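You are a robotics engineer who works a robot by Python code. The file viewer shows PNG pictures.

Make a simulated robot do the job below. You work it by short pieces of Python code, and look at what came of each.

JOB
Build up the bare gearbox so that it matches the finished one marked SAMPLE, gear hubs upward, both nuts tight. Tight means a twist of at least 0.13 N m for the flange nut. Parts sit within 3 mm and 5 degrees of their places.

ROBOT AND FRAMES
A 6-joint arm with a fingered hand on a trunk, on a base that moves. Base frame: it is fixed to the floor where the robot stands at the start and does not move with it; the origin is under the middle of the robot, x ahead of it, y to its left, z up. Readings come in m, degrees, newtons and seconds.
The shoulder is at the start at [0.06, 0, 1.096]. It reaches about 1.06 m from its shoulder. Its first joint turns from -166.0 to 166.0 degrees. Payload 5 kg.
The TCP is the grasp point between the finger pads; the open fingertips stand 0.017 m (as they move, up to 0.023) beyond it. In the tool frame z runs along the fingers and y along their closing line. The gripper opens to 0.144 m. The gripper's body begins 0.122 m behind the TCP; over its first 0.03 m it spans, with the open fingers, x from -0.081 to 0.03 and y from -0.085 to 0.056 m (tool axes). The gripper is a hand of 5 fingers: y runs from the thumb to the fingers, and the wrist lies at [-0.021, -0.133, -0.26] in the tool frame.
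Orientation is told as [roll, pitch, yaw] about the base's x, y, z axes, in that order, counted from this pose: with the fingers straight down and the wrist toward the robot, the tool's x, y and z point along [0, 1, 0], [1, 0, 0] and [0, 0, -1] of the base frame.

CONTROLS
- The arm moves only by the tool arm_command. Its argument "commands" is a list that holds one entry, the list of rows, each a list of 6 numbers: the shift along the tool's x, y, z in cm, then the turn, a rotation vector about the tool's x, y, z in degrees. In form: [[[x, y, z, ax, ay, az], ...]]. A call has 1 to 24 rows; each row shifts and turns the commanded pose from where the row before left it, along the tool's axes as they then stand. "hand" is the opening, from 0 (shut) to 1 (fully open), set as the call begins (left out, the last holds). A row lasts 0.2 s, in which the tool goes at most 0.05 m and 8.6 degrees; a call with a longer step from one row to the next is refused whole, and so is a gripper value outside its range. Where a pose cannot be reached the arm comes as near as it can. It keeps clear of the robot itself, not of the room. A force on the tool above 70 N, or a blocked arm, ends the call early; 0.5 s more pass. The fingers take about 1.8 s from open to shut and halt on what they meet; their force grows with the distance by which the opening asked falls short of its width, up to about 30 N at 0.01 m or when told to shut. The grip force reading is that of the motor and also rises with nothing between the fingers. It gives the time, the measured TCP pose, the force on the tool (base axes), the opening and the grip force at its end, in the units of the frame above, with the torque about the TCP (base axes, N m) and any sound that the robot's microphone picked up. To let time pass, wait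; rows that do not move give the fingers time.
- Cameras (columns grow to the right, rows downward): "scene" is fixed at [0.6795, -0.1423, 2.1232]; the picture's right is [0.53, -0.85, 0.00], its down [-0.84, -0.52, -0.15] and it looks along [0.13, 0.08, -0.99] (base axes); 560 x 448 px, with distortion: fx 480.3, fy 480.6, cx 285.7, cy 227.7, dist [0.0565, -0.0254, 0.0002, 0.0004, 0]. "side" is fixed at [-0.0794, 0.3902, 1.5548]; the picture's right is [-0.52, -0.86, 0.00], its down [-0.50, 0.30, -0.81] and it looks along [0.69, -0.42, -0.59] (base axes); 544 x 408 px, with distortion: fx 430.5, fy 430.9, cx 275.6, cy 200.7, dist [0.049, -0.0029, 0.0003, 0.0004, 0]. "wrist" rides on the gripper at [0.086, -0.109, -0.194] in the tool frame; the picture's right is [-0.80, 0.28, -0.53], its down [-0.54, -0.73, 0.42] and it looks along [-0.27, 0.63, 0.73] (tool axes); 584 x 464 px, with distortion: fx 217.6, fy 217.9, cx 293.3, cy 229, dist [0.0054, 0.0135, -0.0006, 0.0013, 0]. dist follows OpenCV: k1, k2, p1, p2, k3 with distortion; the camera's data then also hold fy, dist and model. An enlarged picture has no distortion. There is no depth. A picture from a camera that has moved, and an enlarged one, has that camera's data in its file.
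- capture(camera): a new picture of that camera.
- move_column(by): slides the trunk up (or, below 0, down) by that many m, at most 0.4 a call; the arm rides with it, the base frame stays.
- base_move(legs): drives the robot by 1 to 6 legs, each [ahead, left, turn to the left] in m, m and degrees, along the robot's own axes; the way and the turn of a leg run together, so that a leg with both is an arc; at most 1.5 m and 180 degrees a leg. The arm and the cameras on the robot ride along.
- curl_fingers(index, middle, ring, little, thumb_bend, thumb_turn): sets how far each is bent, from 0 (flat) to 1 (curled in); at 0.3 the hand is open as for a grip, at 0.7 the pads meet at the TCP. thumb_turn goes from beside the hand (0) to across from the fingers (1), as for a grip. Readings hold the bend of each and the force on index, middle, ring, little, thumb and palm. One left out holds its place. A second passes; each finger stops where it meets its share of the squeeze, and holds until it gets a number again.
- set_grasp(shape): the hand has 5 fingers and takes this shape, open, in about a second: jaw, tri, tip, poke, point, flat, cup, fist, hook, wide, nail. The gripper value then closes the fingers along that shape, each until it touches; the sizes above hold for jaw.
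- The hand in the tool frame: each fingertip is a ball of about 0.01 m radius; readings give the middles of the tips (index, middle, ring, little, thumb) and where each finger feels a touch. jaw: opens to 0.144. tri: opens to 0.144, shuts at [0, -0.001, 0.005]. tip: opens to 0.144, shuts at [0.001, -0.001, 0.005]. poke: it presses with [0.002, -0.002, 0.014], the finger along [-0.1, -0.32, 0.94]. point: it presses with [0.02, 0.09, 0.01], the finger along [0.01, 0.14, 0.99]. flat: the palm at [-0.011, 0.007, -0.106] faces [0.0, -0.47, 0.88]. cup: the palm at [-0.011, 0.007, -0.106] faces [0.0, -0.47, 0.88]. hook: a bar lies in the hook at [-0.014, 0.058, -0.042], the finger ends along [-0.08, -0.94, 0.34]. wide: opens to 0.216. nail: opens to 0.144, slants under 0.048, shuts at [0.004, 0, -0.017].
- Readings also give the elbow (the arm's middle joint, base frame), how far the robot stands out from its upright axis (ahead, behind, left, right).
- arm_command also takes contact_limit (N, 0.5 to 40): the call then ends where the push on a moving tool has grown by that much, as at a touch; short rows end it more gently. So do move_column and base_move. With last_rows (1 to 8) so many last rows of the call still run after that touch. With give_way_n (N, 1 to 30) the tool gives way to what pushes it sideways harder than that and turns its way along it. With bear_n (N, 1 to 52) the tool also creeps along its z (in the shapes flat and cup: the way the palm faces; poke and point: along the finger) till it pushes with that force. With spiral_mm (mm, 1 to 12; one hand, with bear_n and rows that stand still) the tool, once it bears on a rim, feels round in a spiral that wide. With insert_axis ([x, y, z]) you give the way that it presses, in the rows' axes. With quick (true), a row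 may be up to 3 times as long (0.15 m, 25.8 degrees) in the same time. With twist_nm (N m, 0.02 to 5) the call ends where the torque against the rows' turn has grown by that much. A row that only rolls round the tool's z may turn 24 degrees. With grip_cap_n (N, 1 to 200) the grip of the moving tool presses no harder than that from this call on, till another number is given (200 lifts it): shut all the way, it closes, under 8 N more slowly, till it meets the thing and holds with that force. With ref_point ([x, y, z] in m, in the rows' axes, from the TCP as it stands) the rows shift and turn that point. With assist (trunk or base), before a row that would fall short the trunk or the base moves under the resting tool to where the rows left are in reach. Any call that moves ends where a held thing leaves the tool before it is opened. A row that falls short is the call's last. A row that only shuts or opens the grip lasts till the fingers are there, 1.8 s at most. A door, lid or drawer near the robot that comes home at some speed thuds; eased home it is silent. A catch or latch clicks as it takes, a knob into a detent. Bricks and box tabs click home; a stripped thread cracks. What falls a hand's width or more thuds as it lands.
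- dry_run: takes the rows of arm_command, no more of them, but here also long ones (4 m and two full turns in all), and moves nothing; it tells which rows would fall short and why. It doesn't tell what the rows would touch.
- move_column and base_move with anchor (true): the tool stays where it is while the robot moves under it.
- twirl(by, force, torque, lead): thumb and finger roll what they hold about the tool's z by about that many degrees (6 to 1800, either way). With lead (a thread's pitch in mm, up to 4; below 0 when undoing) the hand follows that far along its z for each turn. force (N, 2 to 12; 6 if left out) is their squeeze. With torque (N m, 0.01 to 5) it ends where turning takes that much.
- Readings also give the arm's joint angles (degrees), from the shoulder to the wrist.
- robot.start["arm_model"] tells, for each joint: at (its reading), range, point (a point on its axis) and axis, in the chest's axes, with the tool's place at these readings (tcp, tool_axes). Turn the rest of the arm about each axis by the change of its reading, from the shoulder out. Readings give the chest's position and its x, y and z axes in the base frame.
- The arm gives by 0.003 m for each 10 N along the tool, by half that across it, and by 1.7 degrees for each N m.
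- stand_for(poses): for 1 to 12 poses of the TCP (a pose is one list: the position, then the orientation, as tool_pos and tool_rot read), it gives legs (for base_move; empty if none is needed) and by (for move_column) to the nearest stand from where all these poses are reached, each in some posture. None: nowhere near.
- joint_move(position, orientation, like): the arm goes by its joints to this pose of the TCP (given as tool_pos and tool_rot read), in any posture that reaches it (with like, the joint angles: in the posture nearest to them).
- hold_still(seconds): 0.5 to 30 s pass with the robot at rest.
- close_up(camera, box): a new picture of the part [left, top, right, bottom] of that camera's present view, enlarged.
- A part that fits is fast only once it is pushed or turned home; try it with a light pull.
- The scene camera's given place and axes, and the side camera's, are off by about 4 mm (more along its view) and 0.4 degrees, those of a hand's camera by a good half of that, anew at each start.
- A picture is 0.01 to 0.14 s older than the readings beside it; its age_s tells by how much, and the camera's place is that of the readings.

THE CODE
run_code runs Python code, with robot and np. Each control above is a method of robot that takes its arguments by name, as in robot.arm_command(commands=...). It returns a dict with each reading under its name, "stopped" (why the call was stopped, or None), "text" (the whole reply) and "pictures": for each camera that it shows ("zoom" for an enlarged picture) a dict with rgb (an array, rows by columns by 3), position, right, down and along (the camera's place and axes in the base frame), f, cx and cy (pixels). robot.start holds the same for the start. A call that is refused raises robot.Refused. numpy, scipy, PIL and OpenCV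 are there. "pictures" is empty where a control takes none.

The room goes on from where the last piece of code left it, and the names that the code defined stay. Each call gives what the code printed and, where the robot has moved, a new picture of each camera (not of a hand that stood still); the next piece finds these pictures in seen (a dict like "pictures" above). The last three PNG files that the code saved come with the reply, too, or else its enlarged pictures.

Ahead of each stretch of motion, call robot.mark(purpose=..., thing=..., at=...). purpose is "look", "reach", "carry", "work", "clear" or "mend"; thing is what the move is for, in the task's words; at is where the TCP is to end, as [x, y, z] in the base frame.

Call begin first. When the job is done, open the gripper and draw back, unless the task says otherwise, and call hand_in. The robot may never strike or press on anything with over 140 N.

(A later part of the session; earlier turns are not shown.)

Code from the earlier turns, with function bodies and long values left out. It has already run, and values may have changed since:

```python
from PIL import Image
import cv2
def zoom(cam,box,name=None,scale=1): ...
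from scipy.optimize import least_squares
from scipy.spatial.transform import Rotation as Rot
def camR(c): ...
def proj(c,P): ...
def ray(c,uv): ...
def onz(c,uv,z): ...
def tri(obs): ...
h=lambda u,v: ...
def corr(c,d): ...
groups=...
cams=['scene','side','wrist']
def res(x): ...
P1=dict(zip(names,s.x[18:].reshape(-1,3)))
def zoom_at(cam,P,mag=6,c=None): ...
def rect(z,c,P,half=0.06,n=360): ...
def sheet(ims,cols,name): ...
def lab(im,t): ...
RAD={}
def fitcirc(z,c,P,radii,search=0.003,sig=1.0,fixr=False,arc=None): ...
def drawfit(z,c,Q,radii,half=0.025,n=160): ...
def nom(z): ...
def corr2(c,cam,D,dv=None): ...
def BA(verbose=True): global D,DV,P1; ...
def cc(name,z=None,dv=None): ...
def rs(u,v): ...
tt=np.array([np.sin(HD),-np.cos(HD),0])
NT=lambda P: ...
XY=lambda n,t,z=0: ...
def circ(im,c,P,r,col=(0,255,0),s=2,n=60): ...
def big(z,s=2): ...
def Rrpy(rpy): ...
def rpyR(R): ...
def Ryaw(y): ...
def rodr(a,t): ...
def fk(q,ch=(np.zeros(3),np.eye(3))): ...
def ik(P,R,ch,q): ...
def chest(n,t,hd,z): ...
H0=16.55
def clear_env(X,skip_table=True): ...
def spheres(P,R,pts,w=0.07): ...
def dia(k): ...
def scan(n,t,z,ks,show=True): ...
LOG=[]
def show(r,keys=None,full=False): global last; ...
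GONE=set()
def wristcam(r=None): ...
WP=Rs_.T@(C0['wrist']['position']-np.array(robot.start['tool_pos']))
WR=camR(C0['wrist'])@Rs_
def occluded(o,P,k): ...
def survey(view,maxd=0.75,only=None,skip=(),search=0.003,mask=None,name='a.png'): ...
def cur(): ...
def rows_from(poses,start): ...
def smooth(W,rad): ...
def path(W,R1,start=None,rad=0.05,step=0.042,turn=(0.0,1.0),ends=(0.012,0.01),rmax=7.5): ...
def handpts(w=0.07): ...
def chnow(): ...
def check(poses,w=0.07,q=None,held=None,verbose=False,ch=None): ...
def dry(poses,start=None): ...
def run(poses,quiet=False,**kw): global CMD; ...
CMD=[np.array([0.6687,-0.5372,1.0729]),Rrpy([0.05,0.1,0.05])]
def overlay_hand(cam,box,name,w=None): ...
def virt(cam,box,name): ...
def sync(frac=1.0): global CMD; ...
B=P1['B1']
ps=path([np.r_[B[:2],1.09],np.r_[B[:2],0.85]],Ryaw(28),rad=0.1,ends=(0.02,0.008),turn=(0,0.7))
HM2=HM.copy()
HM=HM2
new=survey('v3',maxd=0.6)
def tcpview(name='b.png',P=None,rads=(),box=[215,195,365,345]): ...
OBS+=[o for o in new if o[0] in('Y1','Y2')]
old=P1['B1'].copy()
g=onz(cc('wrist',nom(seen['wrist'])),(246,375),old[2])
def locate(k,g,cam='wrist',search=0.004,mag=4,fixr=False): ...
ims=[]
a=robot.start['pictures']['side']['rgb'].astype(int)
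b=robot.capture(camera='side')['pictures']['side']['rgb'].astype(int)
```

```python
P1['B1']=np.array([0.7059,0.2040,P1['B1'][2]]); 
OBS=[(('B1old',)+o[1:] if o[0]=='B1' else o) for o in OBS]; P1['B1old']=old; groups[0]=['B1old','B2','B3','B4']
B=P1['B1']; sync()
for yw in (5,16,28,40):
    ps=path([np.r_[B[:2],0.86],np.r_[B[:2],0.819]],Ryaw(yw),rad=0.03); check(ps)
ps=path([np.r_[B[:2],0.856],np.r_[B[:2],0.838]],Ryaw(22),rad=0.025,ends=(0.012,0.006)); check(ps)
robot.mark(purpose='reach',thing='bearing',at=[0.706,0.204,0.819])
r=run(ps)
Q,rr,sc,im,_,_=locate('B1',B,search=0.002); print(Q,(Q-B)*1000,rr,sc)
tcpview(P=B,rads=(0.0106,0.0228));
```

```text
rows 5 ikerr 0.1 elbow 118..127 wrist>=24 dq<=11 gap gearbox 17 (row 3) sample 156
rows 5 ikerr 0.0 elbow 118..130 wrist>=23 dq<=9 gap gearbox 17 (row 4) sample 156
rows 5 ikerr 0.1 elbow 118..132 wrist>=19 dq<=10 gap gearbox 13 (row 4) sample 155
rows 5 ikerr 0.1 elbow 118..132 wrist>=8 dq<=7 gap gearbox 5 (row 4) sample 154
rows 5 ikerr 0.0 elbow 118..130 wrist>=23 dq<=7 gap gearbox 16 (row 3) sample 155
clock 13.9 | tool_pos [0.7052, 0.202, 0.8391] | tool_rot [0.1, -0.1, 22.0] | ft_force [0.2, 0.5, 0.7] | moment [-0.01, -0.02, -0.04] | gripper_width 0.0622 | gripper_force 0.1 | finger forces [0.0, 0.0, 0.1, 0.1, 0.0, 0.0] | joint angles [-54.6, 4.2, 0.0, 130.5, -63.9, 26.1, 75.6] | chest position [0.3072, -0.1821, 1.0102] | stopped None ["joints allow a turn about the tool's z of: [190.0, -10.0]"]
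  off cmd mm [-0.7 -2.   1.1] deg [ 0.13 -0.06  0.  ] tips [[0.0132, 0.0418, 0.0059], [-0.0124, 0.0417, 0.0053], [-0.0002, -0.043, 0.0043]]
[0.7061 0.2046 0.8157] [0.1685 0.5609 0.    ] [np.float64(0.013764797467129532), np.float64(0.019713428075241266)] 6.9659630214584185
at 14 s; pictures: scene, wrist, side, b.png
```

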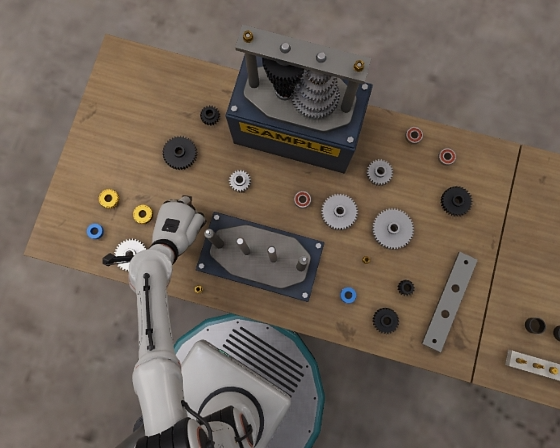

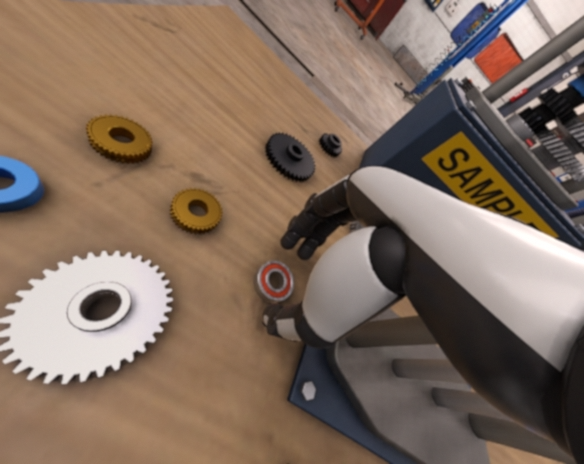

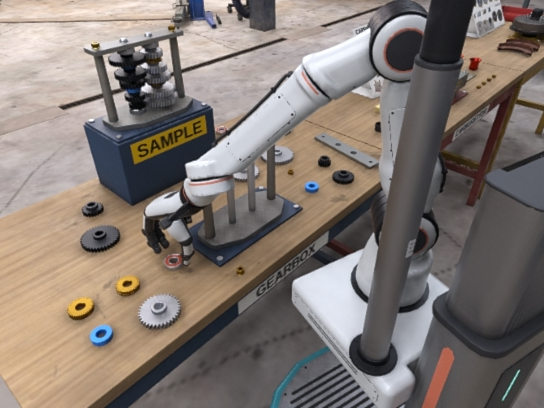

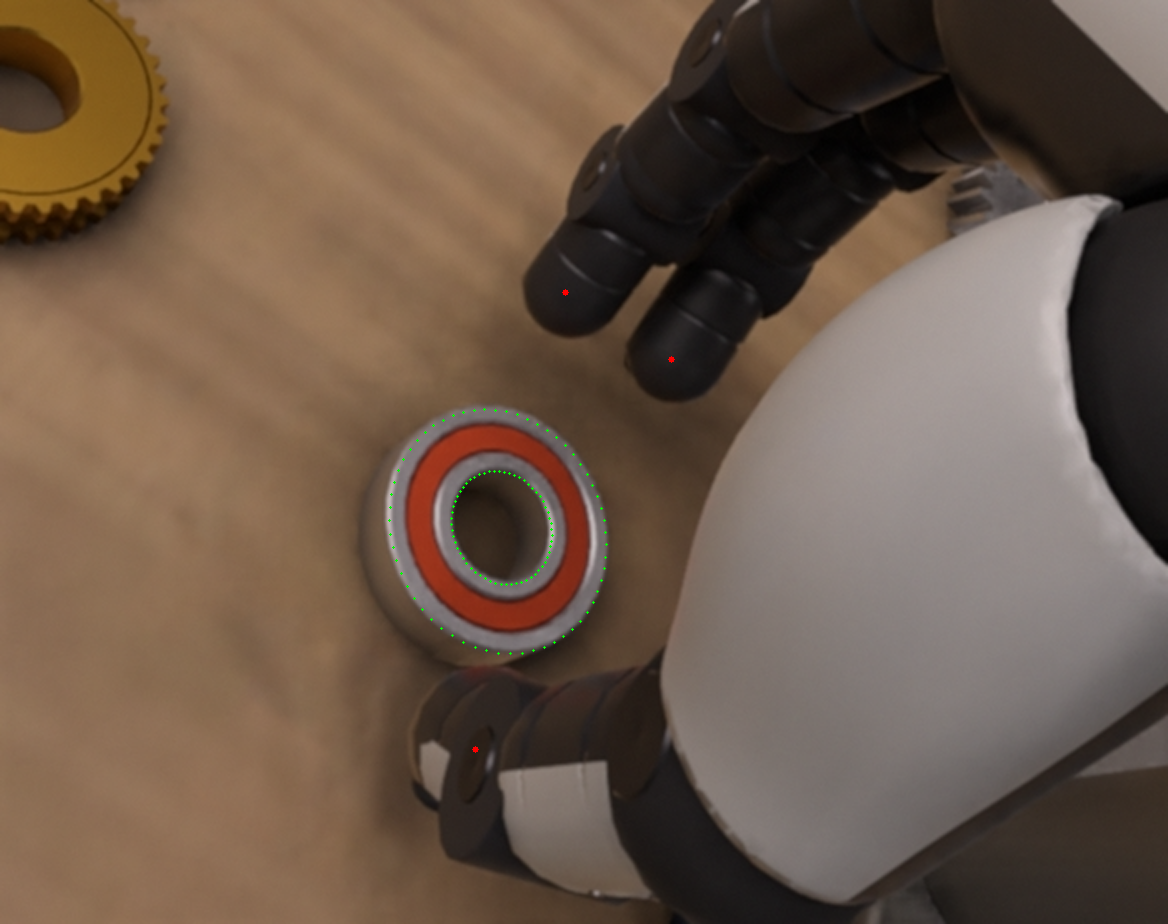

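```python
VW={}
for o in OBS:
    if o[1]=='wrist': VW[o[2]]=o[3]
VW['v4']=nom(seen['wrist'])
L_=[robot.start,LOG[2],LOG[3],LOG[4],LOG[5]]
CAMLOG=[]
for v,l in zip(['v0','v1','v2','v3','v4'],L_):
    c=VW[v]; R_=Rrpy(l['tool_rot']); CAMLOG.append((c,l))
    ch_=(np.array(l['chest position']),np.array(l['chest axes']).T); pf,Rf,_,_=fk(np.array(l['joint angles']),ch_)
    print(v,l['clock'],(R_.T@(c['position']-np.array(l['tool_pos']))*1000).round(1),Rot.from_matrix((camR(c)@R_).T@WR).as_rotvec(degrees=True).round(2),' fk-read',((pf-l['tool_pos'])*1000).round(1),' cam in fk',(Rf.T@(c['position']-pf)*1000).round(1))
for i in range(3):
    r=robot.capture(camera='wrist'); print(r['pictures']['wrist']['position'],r['text'][:200])
```

```text
v0 0.0 [  87.5 -106.9 -195. ] [0. 0. 0.]  fk-read [-0.  -0.3 -0.3]  cam in fk [  87.8 -106.5 -195.5]
v1 4.9 [  85.6 -108.  -193.4] [-0.02  0.09 -0.03]  fk-read [1.5 0.9 1.4]  cam in fk [  84.5 -109.  -192.3]
v2 9.4 [  86.2 -108.  -193.9] [ 0.12 -0.1  -0.13]  fk-read [ 0.4  0.7 -1. ]  cam in fk [  85.8 -108.8 -194.8]
v3 12.2 [  84.5 -110.3 -195.2] [ 0.21  0.03 -0.09]  fk-read [ 0.  -1.7 -0. ]  cam in fk [  85.9 -109.9 -195.1]
v4 13.9 [  86.1 -108.6 -194.7] [ 0.15 -0.03 -0.14]  fk-read [-0.2  0.7  0.1]  cam in fk [  85.7 -108.3 -194.7]
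[0.5721 0.2407 1.0338] taken
[0.5721 0.2407 1.0338] taken
[0.5721 0.2407 1.0338] taken
at 14 s; pictures: none, as the robot has not moved
```

```python
def upd_mount():
    global WP,WR
    WP=np.mean([Rrpy(l['tool_rot']).T@(c['position']-np.array(l['tool_pos'])) for c,l in CAMLOG],0)
    WR=Rot.from_matrix([camR(c)@Rrpy(l['tool_rot']) for c,l in CAMLOG]).mean().as_matrix()
upd_mount(); CAMNOW=nom(seen['wrist'])
def cur():
    R=camR(CAMNOW).T@WR; return np.array(CAMNOW['position'])-R@WP,R
def after(r):
    global CAMNOW
    pic=r['pictures'].get('wrist') or robot.capture(camera='wrist')['pictures']['wrist']
    CAMNOW=nom(pic); CAMLOG.append((CAMNOW,{k:r[k] for k in('tool_pos','tool_rot')})); upd_mount()
KEYS=['clock','ft_force','moment','gripper_width','gripper_force','finger forces','joint angles']
def run(poses,**kw):
    global CMD
    assert len(poses)<=24,len(poses)
    r=robot.arm_command(commands=[rows_from(poses,CMD)],**kw); show(r); after(r)
    p,R=cur(); CMD=[p,R]
    print('  TCP',p.round(4),rpyR(R).round(2),'chest z',r['chest position'][2],'off mm',((p-poses[-1][0])*1000).round(1),'deg',Rot.from_matrix(R@poses[-1][1].T).as_rotvec(degrees=True).round(2),'tips',np.array(r['fingertips'])[[0,1,4]].tolist())
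    return r
sync(); print(CMD[0],rpyR(CMD[1]))
R=Ryaw(22); G=Q-R@[0.0004,0.0007,0]
zs=[0.832,0.826,0.823]+list(np.arange(0.822,0.8135,-0.001))
r=run([(np.r_[G[:2],z],R) for z in zs],contact_limit=3); print(r['text'])
```

```text
[0.7049 0.202  0.8393] [ 0.0679 -0.0381 22.0665]
clock 16.7 | ft_force [-1.3, -0.5, 0.0] | moment [0.0, -0.01, 0.03] | gripper_width 0.0632 | gripper_force 0.0 | finger forces [0.0, 0.0, 0.0, 0.0, 0.1, 0.0] | joint angles [-54.6, 7.0, 0.0, 131.0, -70.4, 24.3, 83.5] | stopped stopped in row 11: the force on the tool changed by as much as was asked; the commanded pose now lies on the row's line, as far along as the tool got ["joints allow a turn about the tool's z of: [190.0, -10.0]", "stopped in row 11: the force on the tool changed by as much as was asked; the commanded pose now lies on the row's line, as far along as the tool got"]
  TCP [0.7066 0.2027 0.8188] [-0.08 -0.01 22.12] chest z 1.0102 off mm [ 1.  -1.2  4.8] deg [-0.07 -0.04  0.12] tips [[0.0132, 0.0418, 0.0059], [-0.0124, 0.0417, 0.0053], [-0.0006, -0.0423, 0.0036]]
clock: 16.7
tool_pos: [0.7058, 0.2023, 0.817]
tool_rot: [0.0, 0.0, 22.1]
ft_force: [-1.3, -0.5, 0.0]
moment: [0.0, -0.01, 0.03]
gripper_width: 0.0632
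gripper_force: 0.0
shape: tri
bend: [0.52, 0.52, 0.95, 0.96, 0.53, 1.0]
finger forces: [0.0, 0.0, 0.0, 0.0, 0.1, 0.0]
fingertips: [[0.0132, 0.0418, 0.0059], [-0.0124, 0.0417, 0.0053], [-0.0343, -0.0101, -0.0776], [-0.0518, -0.0122, -0.0878], [-0.0006, -0.0423, 0.0036]]
joint angles: [-54.6, 7.0, 0.0, 131.0, -70.4, 24.3, 83.5]
elbow: [0.4155, -0.1151, 1.3585]
joints allow a turn about the tool's z of: [190.0, -10.0]
trunk travel left (down, up): [-0.42, 0.17]
robot x, y, heading: [0.3041, -0.1835, 0.1]
stands out: [0.494, 0.319, 0.44, 0.319]
chest position: [0.3072, -0.1821, 1.0102]
chest axes: [[1.0, 0.0015, -0.0003], [-0.0015, 1.0, -0.0013], [0.0003, 0.0013, 1.0]]
stopped in row 11: the force on the tool changed by as much as was asked; the commanded pose now lies on the row's line, as far along as the tool got
at 17 s; pictures: scene, wrist, side
```

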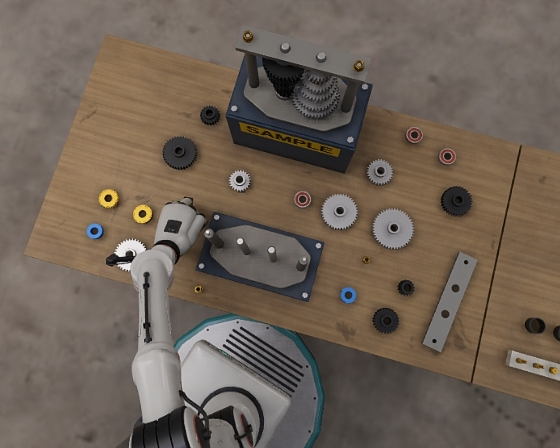

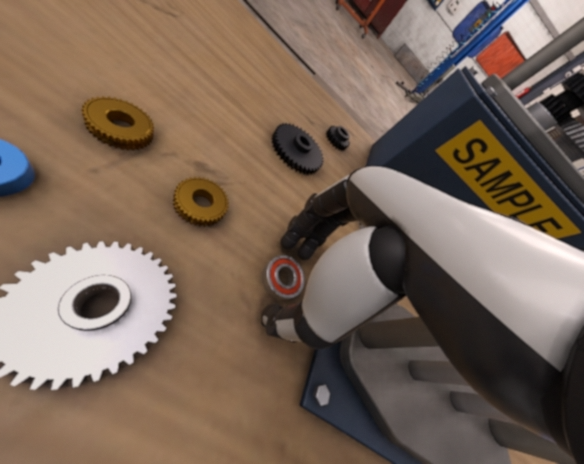

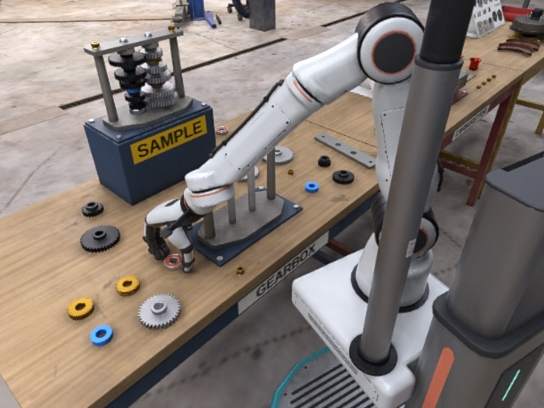

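```python
Q,rr,sc,im,_,_=locate('B1',B,search=0.002); p,R=cur(); print(Q,'in tool',R.T@(Q-p))
r=run([(np.r_[G[:2],0.8192],Ryaw(22))]*4,hand=(0.0455-0.013)/0.1423); print(r['text'])
Q,rr,sc,im,_,_=locate('B1',B,search=0.003); p,R=cur(); print(Q,'in tool',R.T@(Q-p),rr,sc)
tcpview(P=Q,rads=(0.0106,0.0228)); zoom_at('side',B); 
z=zoom_at('side',B+[0,0,0.01]); Image.fromarray(big(z)).save('c.png')
```

```text
[0.7084 0.2041 0.8157] in tool [0.0006 0.0022 0.0032]
clock 18.0 | ft_force [-0.2, -0.2, 0.0] | moment [0.01, -0.02, 0.0] | gripper_width 0.0386 | gripper_force 18.7 | finger forces [9.6, 11.4, 0.0, 0.1, 20.1, 0.0] | joint angles [-54.8, 7.1, 0.0, 131.0, -70.4, 24.4, 83.7] | stopped None ['mean force: [0.11, -0.14, 0.23]', 'touch: [[0.0101, 0.0206, 0.0051], [-0.0111, 0.022, 0.0054], -, -, [-0.0011, -0.0222, 0.0035]]', "joints allow a turn about the tool's z of: [190.0, -10.0]"]
  TCP [0.7037 0.2046 0.8179] [ 0.08  0.02 22.08] chest z 1.0102 off mm [-1.8  0.7 -1.3] deg [0.07 0.05 0.08] tips [[0.012, 0.0281, 0.0048], [-0.0129, 0.0292, 0.0059], [0.0007, -0.0302, 0.0041]]
clock: 18.0
tool_pos: [0.7051, 0.2043, 0.8173]
tool_rot: [0.0, 0.0, 22.1]
ft_force: [-0.2, -0.2, 0.0]
mean force: [0.11, -0.14, 0.23]
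moment: [0.01, -0.02, 0.0]
gripper_width: 0.0386
gripper_force: 18.7
shape: tri
bend: [0.6, 0.59, 0.98, 1.0, 0.59, 1.0]
finger forces: [9.6, 11.4, 0.0, 0.1, 20.1, 0.0]
fingertips: [[0.012, 0.0281, 0.0048], [-0.0129, 0.0292, 0.0059], [-0.0353, -0.0092, -0.0857], [-0.0514, -0.0101, -0.0938], [0.0007, -0.0302, 0.0041]]
touch: [[0.0101, 0.0206, 0.0051], [-0.0111, 0.022, 0.0054], -, -, [-0.0011, -0.0222, 0.0035]]
joint angles: [-54.8, 7.1, 0.0, 131.0, -70.4, 24.4, 83.7]
elbow: [0.4155, -0.1151, 1.3585]
joints allow a turn about the tool's z of: [190.0, -10.0]
trunk travel left (down, up): [-0.42, 0.17]
robot x, y, heading: [0.3041, -0.1835, 0.1]
stands out: [0.485, 0.319, 0.439, 0.319]
chest position: [0.3072, -0.1821, 1.0102]
chest axes: [[1.0, 0.0015, -0.0003], [-0.0015, 1.0, -0.0013], [0.0003, 0.0013, 1.0]]
[0.7058 0.2046 0.8157] in tool [-0.0007  0.002   0.0022] [np.float64(0.01381977759292894), np.float64(0.019633631143659385)] 6.467586372086286
at 18 s; pictures: scene, wrist, side, b.png, c.png
```

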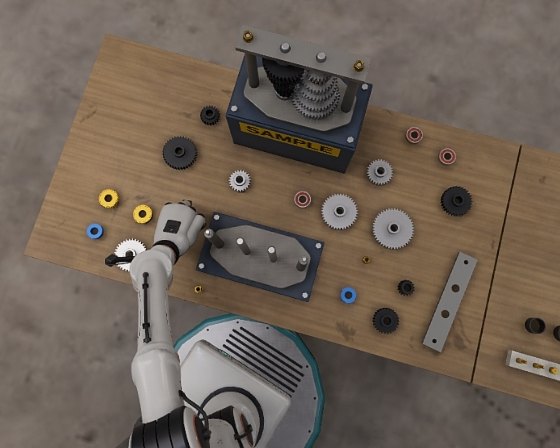

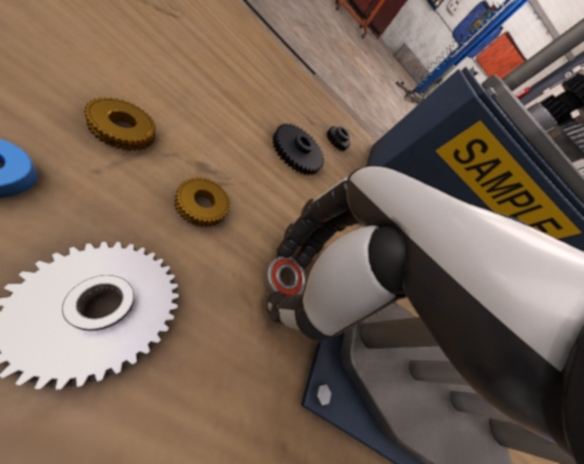

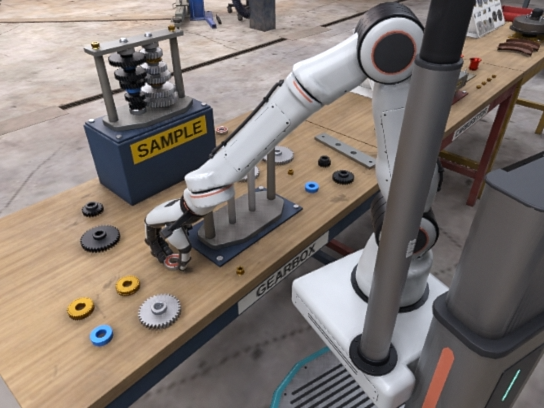

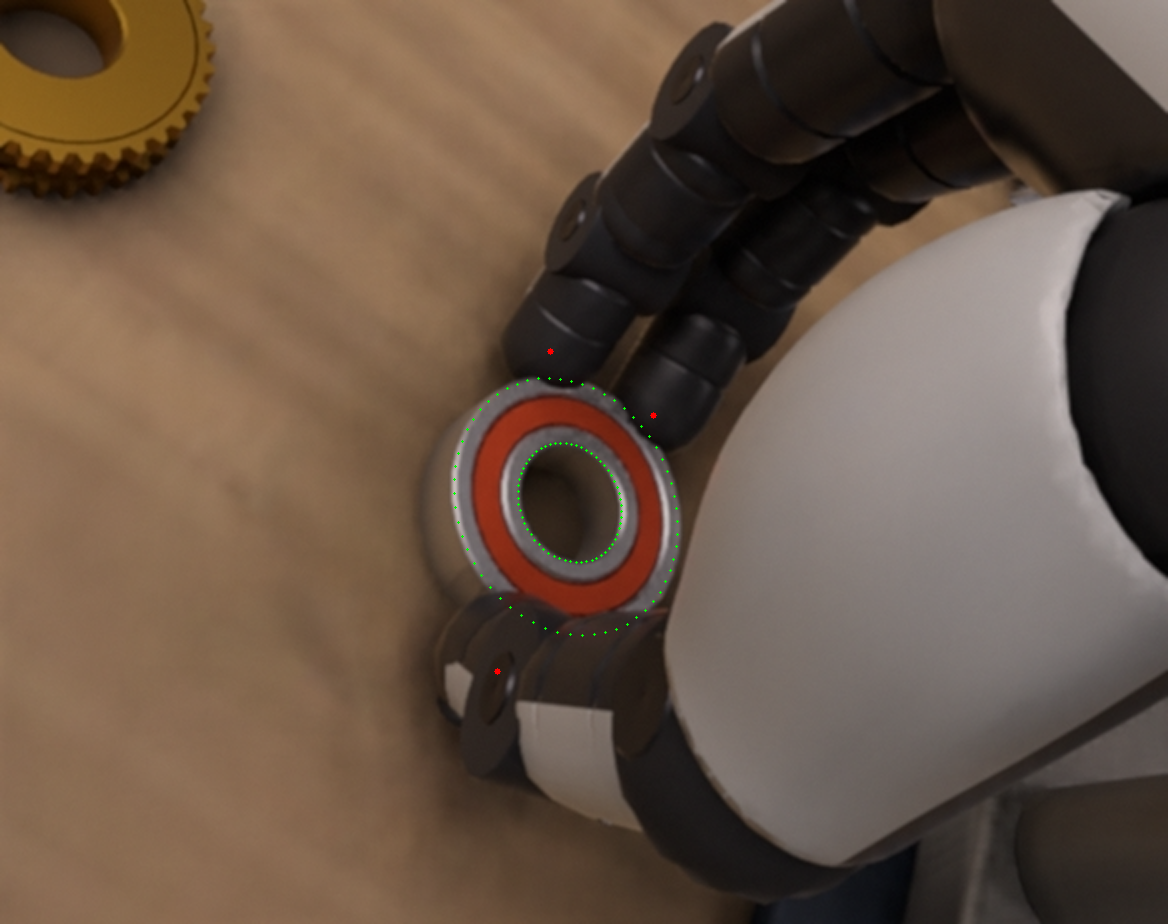

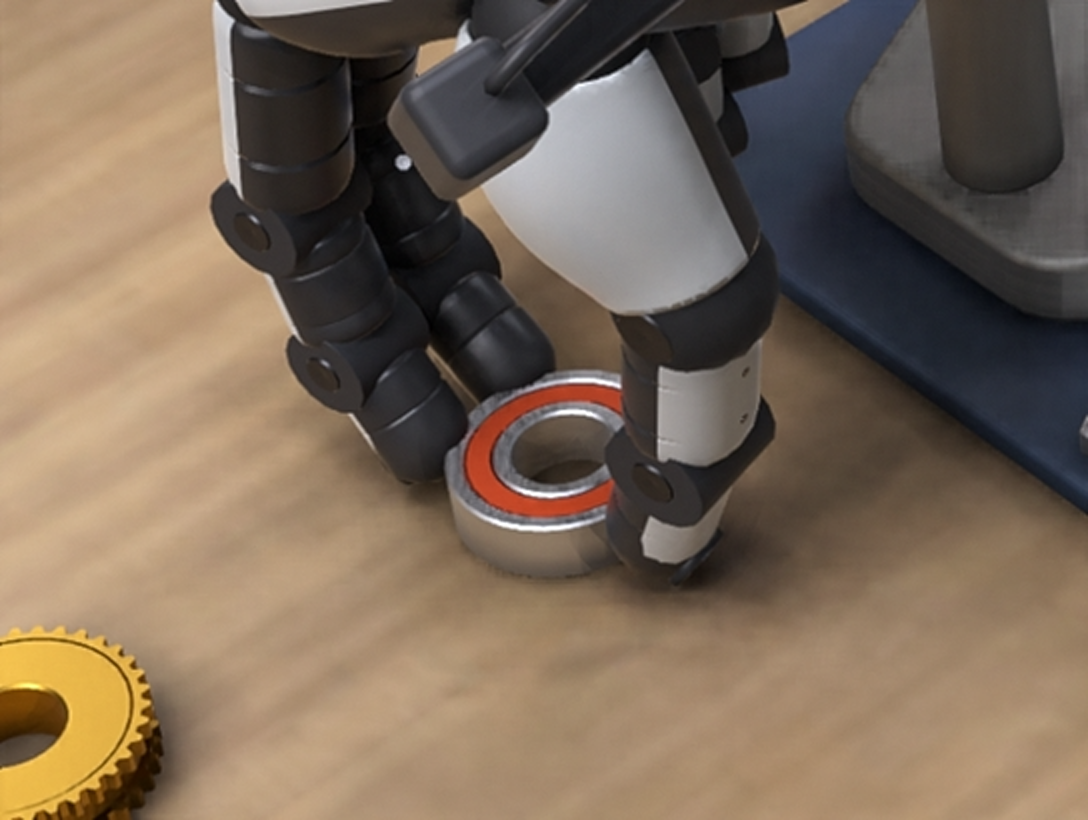

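```python
EST=[np.array([0.7049,0.2042,0.8180]),Ryaw(22.05)]; EVAR=0.0005**2
def cur(): return EST[0].copy(),EST[1].copy()
def meas(r):
    Rc=camR(CAMNOW).T@WR; pc=np.array(CAMNOW['position'])-Rc@WP
    return 0.5*(pc+np.array(r['tool_pos'])),Rot.from_matrix([Rc,Rrpy(r['tool_rot'])]).mean().as_matrix()
def run(poses,**kw):
    global CMD,EST,EVAR
    assert len(poses)<=24,len(poses)
    L=np.linalg.norm(poses[-1][0]-CMD[0])+0.1*np.linalg.norm(Rot.from_matrix(poses[-1][1]@CMD[1].T).as_rotvec())
    r=robot.arm_command(commands=[rows_from(poses,CMD)],**kw); show(r); after(r)
    pm,Rm=meas(r)
    free=r['stopped'] is None and not any(k in kw for k in('bear_n','give_way_n')) and np.linalg.norm(pm-poses[-1][0])<0.006
    if free:
        V=EVAR+0.0002**2+(0.005*L)**2; K=V/(V+0.0006**2); EVAR=V*(1-K)
        p=poses[-1][0]+K*(pm-poses[-1][0]); R=Rot.from_rotvec(max(K,0.5)*Rot.from_matrix(Rm@poses[-1][1].T).as_rotvec()).as_matrix()@poses[-1][1]
    else: p,R=pm,Rm; EVAR=0.0006**2
    EST=[p,R]; CMD=[p.copy(),R.copy()]
    print('  TCP',p.round(4),rpyR(R).round(2),'chest z',r['chest position'][2],'read-aim mm',((pm-poses[-1][0])*1000).round(1),'tips',np.array(r['fingertips'])[[0,1,4]].tolist())
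    return r
sync()
GONE|={'B1','B1old'}; RAD['B1old']=RAD['B1']
p,R=cur(); T=P1['shL']
ps=path([np.r_[p[:2],0.9],np.r_[p[:2]-0.01*tt[:2],1.085],np.r_[T[:2],1.085],np.r_[T[:2],1.056]],Ryaw(H0+40),rad=[0.03,0.05,0.05],turn=(0.45,0.97),ends=(0.008,0.006))
check(ps,w=0.04,held=0.046,verbose=True); dry(ps)
```

```text
[0.734 0.005 0.833] [ 0.  0. 22.] [-55.   5.   0. 130. -65.  26.  78.] [  0. 130.  26.   6.  17. 221.]
[0.734 0.005 0.861] [ 0.  0. 22.] [-55.   2.   0. 129. -58.  29.  68.] [  0. 129.  29.  10.  17. 221.]
[0.734 0.005 0.901] [ 0.  0. 22.] [-55.  -2.   0. 127. -51.  34.  57.] [  0. 127.  34.  11.  20. 221.]
[0.734 0.003 0.94 ] [ 0.  0. 22.] [-55.  -5.   0. 124. -46.  39.  48.] [  0. 124.  39.   8.  31. 222.]
[0.734 0.001 0.98 ] [ 0.  0. 22.] [-55.  -7.   0. 120. -43.  45.  42.] [  0. 120.  45.   7.  35. 222.]
[ 0.734 -0.001  1.019] [ 0.  0. 22.] [-56.  -8.   0. 116. -42.  51.  36.] [  0. 116.  51.   6.  47. 227.]
[0.734 0.    1.058] [ 0.  0. 25.] [-54. -10.   0. 112. -38.  55.  26.] [  0. 112.  55.  10.  75. 237.]
[0.733 0.028 1.083] [ 0.  0. 31.] [-49. -14.   0. 112. -29.  55.  10.] [  0. 112.  55.  16.  62. 243.]
[0.731 0.068 1.085] [ 0.  0. 38.] [-41. -17.   0. 115. -17.  53.  -9.] [  0. 115.  53.  20.  34. 242.]
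[0.73  0.107 1.085] [ 0.  0. 45.] [-32. -19.   0. 116.  -4.  55. -32.] [  0. 116.  55.  22.  29. 244.]
[0.729 0.146 1.085] [ 0.  0. 51.] [-23. -19.   0. 116.   5.  60. -52.] [  0. 116.  60.  21.  29. 242.]
[0.727 0.178 1.08 ] [-0. -0. 55.] [-17. -19.   0. 117.  10.  64. -66.] [  0. 117.  64.  14.  24. 241.]
[0.727 0.194 1.067] [-0. -0. 57.] [-13. -18.   0. 118.  13.  65. -73.] [  0. 118.  65.   6.  11. 240.]
[0.727 0.195 1.056] [-0. -0. 57.] [-13. -18.   0. 119.  14.  63. -73.] [  0. 119.  63.   1.   1. 238.]
rows 14 ikerr 0.1 elbow 112..130 wrist>=26 dq<=22 gap gearbox 1 (row 13) sample 221
every row is in reach
fingertips at the last pose, as now bent (base frame): [[0.758, 0.049, 1.05], [0.779, 0.037, 1.05], [0.777, -0.009, 1.141], [0.79, -0.017, 1.149], [0.735, -0.005, 1.051]]
at 18 s; pictures: scene, wrist, side
```

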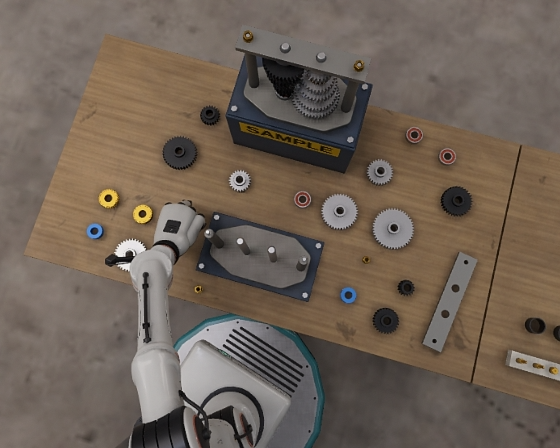

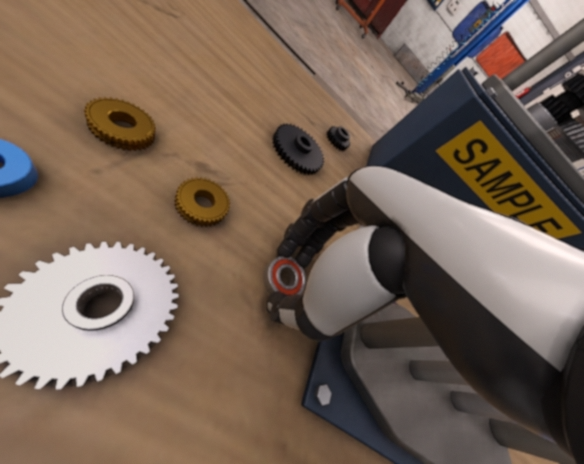

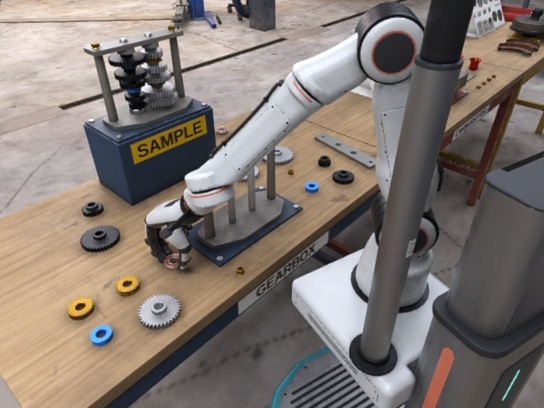

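```python
ps=path([np.r_[p[:2],0.9],np.r_[p[:2]-0.01*tt[:2],1.08],np.r_[T[:2],1.08],np.r_[T[:2],1.056]],Ryaw(H0+40),rad=[0.03,0.05,0.05],turn=(0.45,0.97),ends=(0.008,0.006),rmax=5)
check(ps,w=0.04,held=0.046)
robot.mark(purpose='carry',thing='bearing',at=[0.752,0.020,0.96])
r=run(ps)
p,R=cur()
tcpview(P=p+R@[-0.0007,0.002,0.0022],rads=(0.0106,0.0228),box=[180,180,400,400]);
z=zoom_at('side',T+[0,0,0.015]); im=big(z); c=cc('side',z); circ(im,c,T,0.007); circ(im,c,np.r_[T[:2],p[2]-0.0022],0.0228); Image.fromarray(im).save('c.png')
```

```text
rows 15 ikerr 0.1 elbow 112..130 wrist>=26 dq<=16 gap gearbox 1 (row 14) sample 221
clock 21.4 | ft_force [1.0, -0.1, -2.0] | moment [-0.06, -0.01, -0.01] | gripper_width 0.0375 | gripper_force 15.0 | finger forces [6.1, 7.5, 0.0, 0.0, 12.9, 0.0] | joint angles [-13.3, -17.6, 0.0, 119.3, 13.8, 63.2, -72.9] | stopped None ['touch: [[0.0102, 0.0197, 0.0058], [-0.0103, 0.0227, 0.0052], -, -, [-0.0011, -0.0236, 0.0045]]', "joints allow a turn about the tool's z of: [190.0, -80.0]"]
  TCP [0.7518 0.0201 1.0545] [ 0.51  0.07 56.26] chest z 1.0109 read-aim mm [-0.7  0.5 -1.6] tips [[0.0117, 0.0268, 0.0063], [-0.0135, 0.0288, 0.0053], [0.0013, -0.0313, 0.0042]]
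at 21 s; pictures: scene, wrist, side, b.png, c.png
```

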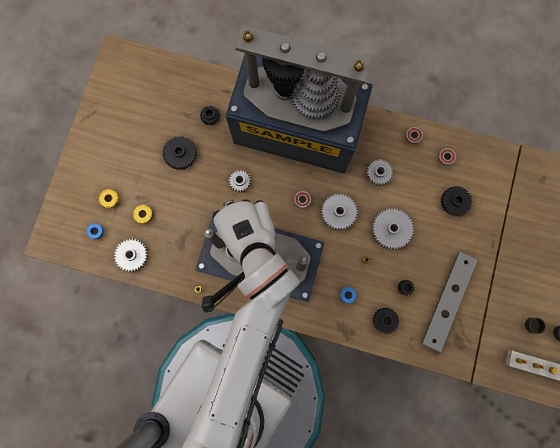

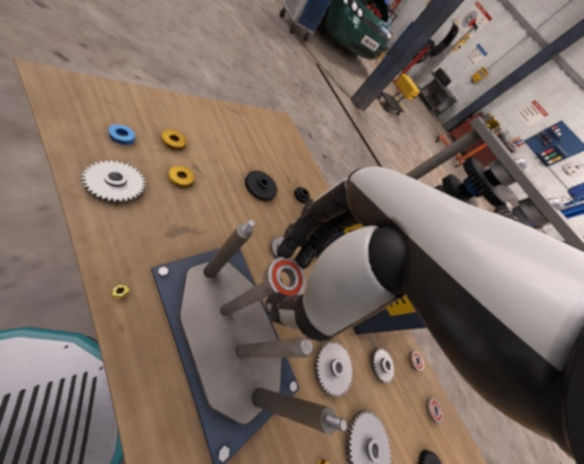

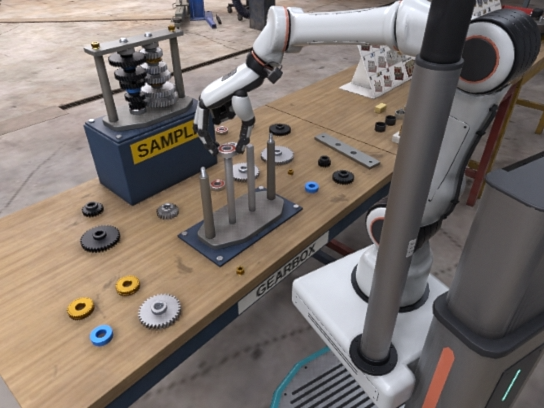

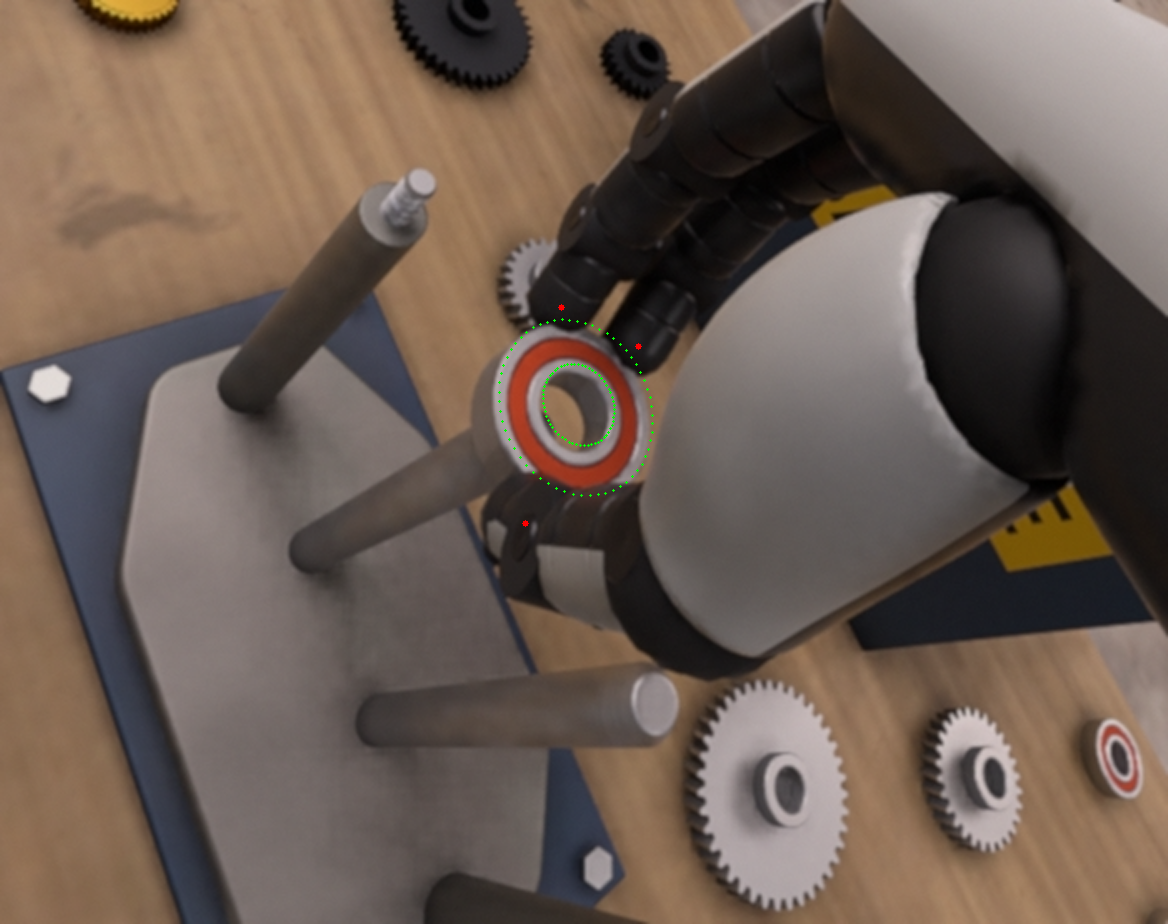

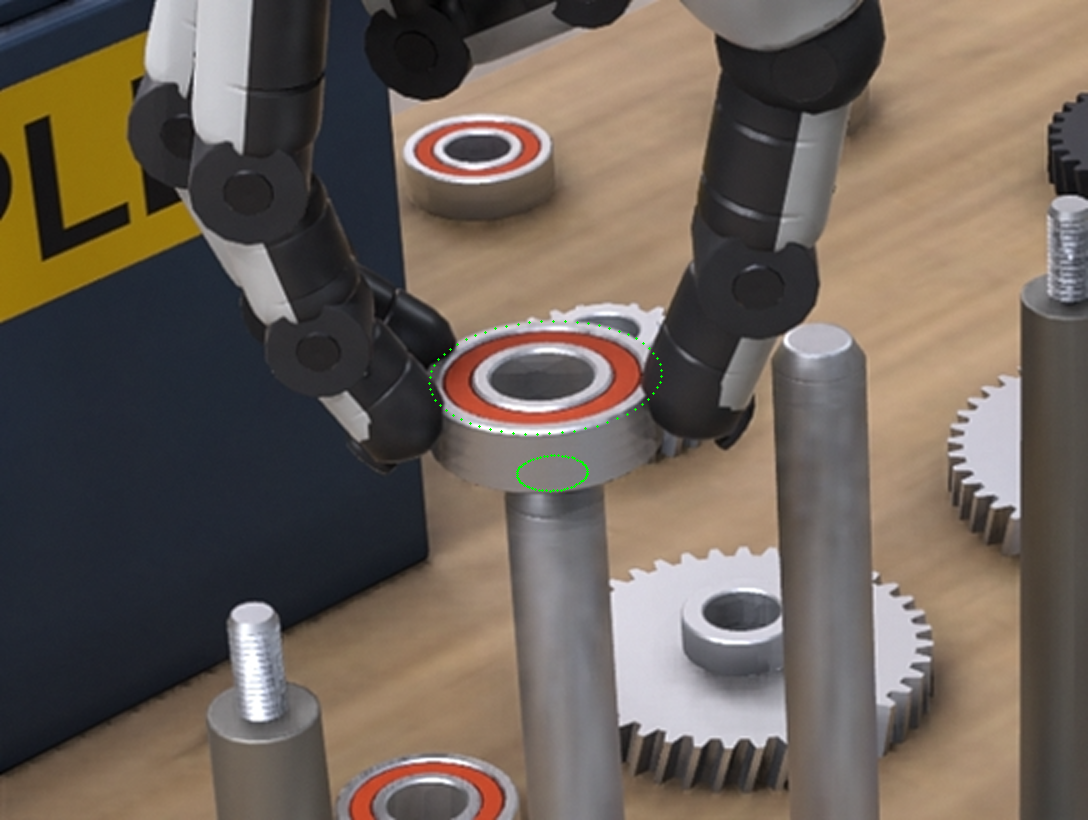

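```python
import inspect
HM=np.zeros((464,584),np.uint8)
cv2.fillPoly(HM,[np.array([[315,185],[345,160],[400,160],[584,225],[584,464],[480,464],[400,320],[325,345],[258,325],[258,262],[275,235]])],1)
def survey(view,maxd=0.75,only=None,skip=(),search=0.003,mask=None,name=None,quiet=False):
    pic=robot.capture(camera='wrist')['pictures']['wrist']; c0=cc('wrist',nom(pic)); ims=[]; new=[]
    mask=HM if mask is None else mask
    for k in (only or RAD):
        if k in GONE or k in skip: continue
        P=P1[k]; d=P-c0['position']
        if d@c0['along']<0.05 or np.linalg.norm(d)>maxd or -d[2]/np.linalg.norm(d)<0.4: continue
        u,v=proj(c0,P)[0]
        if not(12<u<572 and 12<v<458) or mask[int(v),int(u)] or occluded(c0['position'],P,k): continue
        z=zoom_at('wrist',P,mag=6 if np.linalg.norm(d)>0.25 else 4,c=c0); c=cc('wrist',z)
        Q,rr,sc=fitcirc(z,c,P,RAD[k],search=search,sig=1.5)
        ok=np.abs(np.array(rr)-RAD[k]).max()<0.0009 and sc>2.2*len(rr)*0.7
        if not quiet: print(k,((Q-P)[:2]*1000).round(1),'' if ok else 'BAD',end=' | ')
        ims.append(lab(drawfit(z,c,Q,rr,0.025 if RAD[k][-1]>0.009 else 0.015),k+('' if ok else ' x')))
        if ok: new.append((k,'wrist',view,nom(z),proj(c,Q)[0],0.6))
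    if not quiet: print()
    if ims and name: sheet(ims,8,name)
    return new
def pnp(new):
    def res(d):
        e=np.concatenate([(proj(cc('wrist',o[3],d),P1[o[0]])[0]-o[4])/0.7 for o in new]) if new else np.zeros(0)
        e=np.sign(e)*np.sqrt(np.log1p(e*e/4)*4)
        return np.r_[e,d[:3]/0.001,d[3:]/np.radians(0.1)]
    def res0(d):
        e=np.concatenate([(proj(cc('wrist',o[3],d),P1[o[0]])[0]-o[4])/3 for o in new]) if new else np.zeros(0)
        return np.r_[e,d[:3]/0.001,d[3:]/np.radians(0.1)]
    s=least_squares(res0,np.zeros(6),x_scale=0.001,loss='soft_l1'); s=least_squares(res,s.x,x_scale=0.001)
    print('  pnp n=%d'%len(new),(s.x[:3]*1000).round(1),np.degrees(s.x[3:]).round(2),'res',np.round(np.hypot(*s.fun[:-6].reshape(-1,2).T),1))
    return s.x
src=None
new=survey('v5',maxd=0.62,name='a.png'); dv=pnp(new)
def held_tri(k,g,dv,search=0.003):
    zw=zoom_at('wrist',g,mag=4,c=cc('wrist',CAMNOW)); cw=cc('wrist',zw,dv); zs=zoom_at('side',g); cs=cc('side',zs)
    Qw,rw,_=fitcirc(zw,cw,g,RAD[k],search=search,sig=1.5); Qs,rs_,_=fitcirc(zs,cs,g,RAD[k],search=search+0.002)
    P,e=tri([(cw,proj(cw,Qw)[0]),(cs,proj(cs,Qs)[0])])
    return P,e,Qw,Qs,[lab(drawfit(zw,cw,Qw,rw,0.03,300),'wrist'),lab(drawfit(zs,cs,Qs,rs_,0.03,300),'side')],rw,rs_
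P,e,Qw,Qs,ims,_,_=held_tri('B1',p+R@[0,0.001,0.0025],dv); print('bore',P,'vs shaft',(P-T)*1000,e,Qw-T,Qs-T,'in tool',R.T@(P-p))
sheet(ims,2,'b.png')
virt('side',[170,50,290,175],'c.png')
```

```text
Y2 [-1.1 -0.7]  | U1 [-0.9 -0.8]  | S3 [-0.9 -0.5]  | K5 [-1.8 -0.8]  | S4 [-1.4  0.6]  | postL [-1.2 -0.3]  | postR [-1.2  0.7]  | N1 [-0.8 -0.2]  | shR [-1.3  0.3]  | bo2 [-0.9 -0.2]  | bo3 [-1.   0.5]  | bo4 [-0.8  0.3]  | 
  pnp n=12 [ 0.5 -0.2  0.8] [ 0.02 -0.03 -0.05] res [0.1 0.4 0.6 0.4 0.3 0.4 0.6 0.1 0.7 0.2 0.5 0.6]
bore [0.7532 0.0199 1.0521] vs shaft [ 0.8268  0.2447 21.7052] [np.float64(1.5870942858207395e-05), np.float64(1.5870942858296665e-05)] [0.0009 0.0003 0.0216] [0.001  0.0002 0.0216] in tool [-0.0013  0.0006  0.0024]
at 21 s; pictures: a.png, b.png, c.png
```

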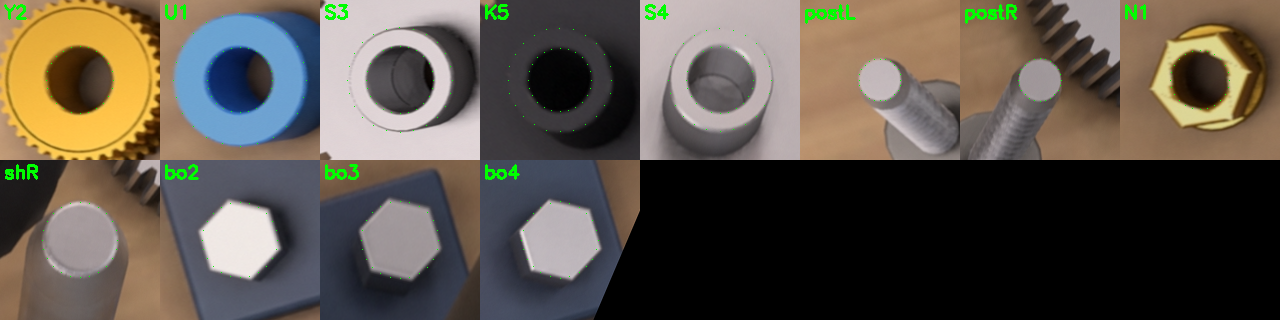

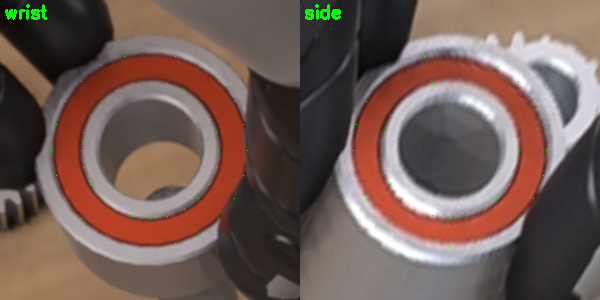

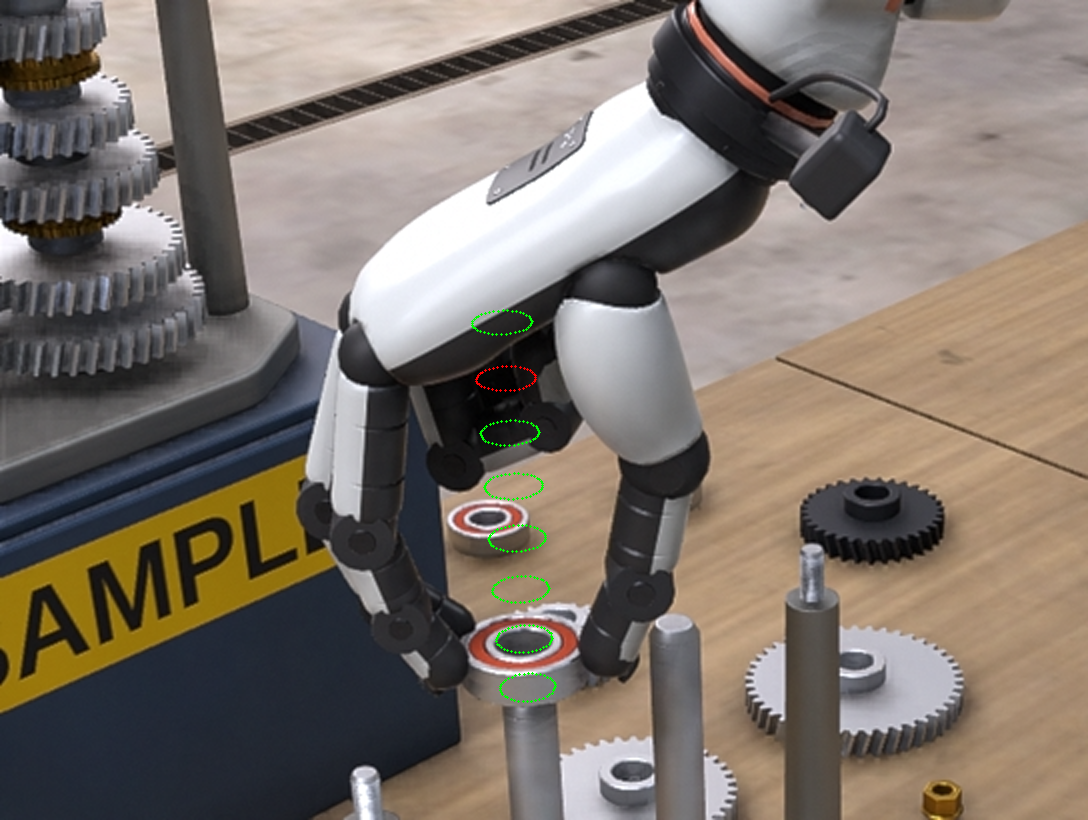

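```python
OBS+=new
def line(p0,p1,R0,R1=None,step=0.02):
    n=max(1,int(np.ceil(np.linalg.norm(p1-p0)/step))); R1=R0 if R1 is None else R1
    return [(p0+(p1-p0)*(i+1)/n,R1) for i in range(n)]
A=p+np.r_[(T-P)[:2],0]; Rt=Ryaw(H0+40)
ps=[(np.r_[A[:2],1.049],Rt)]+line(np.r_[A[:2],1.049],np.r_[A[:2],1.025],Rt,step=0.004)+line(np.r_[A[:2],1.025],np.r_[A[:2],0.936],Rt,step=0.01)
r=run(ps,contact_limit=8)
z=zoom('side',[170,90,300,230]); Image.fromarray(big(z)).save('c.png')
tcpview(box=[180,140,460,420]);
```

```text
clock 27.1 | ft_force [-1.6, 2.2, -0.4] | moment [0.01, -0.02, 0.01] | gripper_width 0.0375 | gripper_force 14.4 | finger forces [6.5, 8.3, 0.1, 0.0, 12.4, 0.0] | joint angles [-13.4, -12.6, 0.0, 132.0, 28.8, 45.6, -82.6] | stopped None ['touch: [[0.0099, 0.0215, 0.0063], [-0.0105, 0.0217, 0.0047], -, -, [-0.001, -0.0217, 0.0034]]', "joints allow a turn about the tool's z of: [10.0, -90.0]"]
  TCP [0.7506 0.0191 0.9364] [-0.07  0.01 56.68] chest z 1.0109 read-aim mm [-0.5 -1.1  0.6] tips [[0.0132, 0.0278, 0.0059], [-0.0135, 0.0288, 0.0053], [0.0013, -0.0313, 0.0042]]
at 27 s; pictures: scene, wrist, side, c.png, b.png
```

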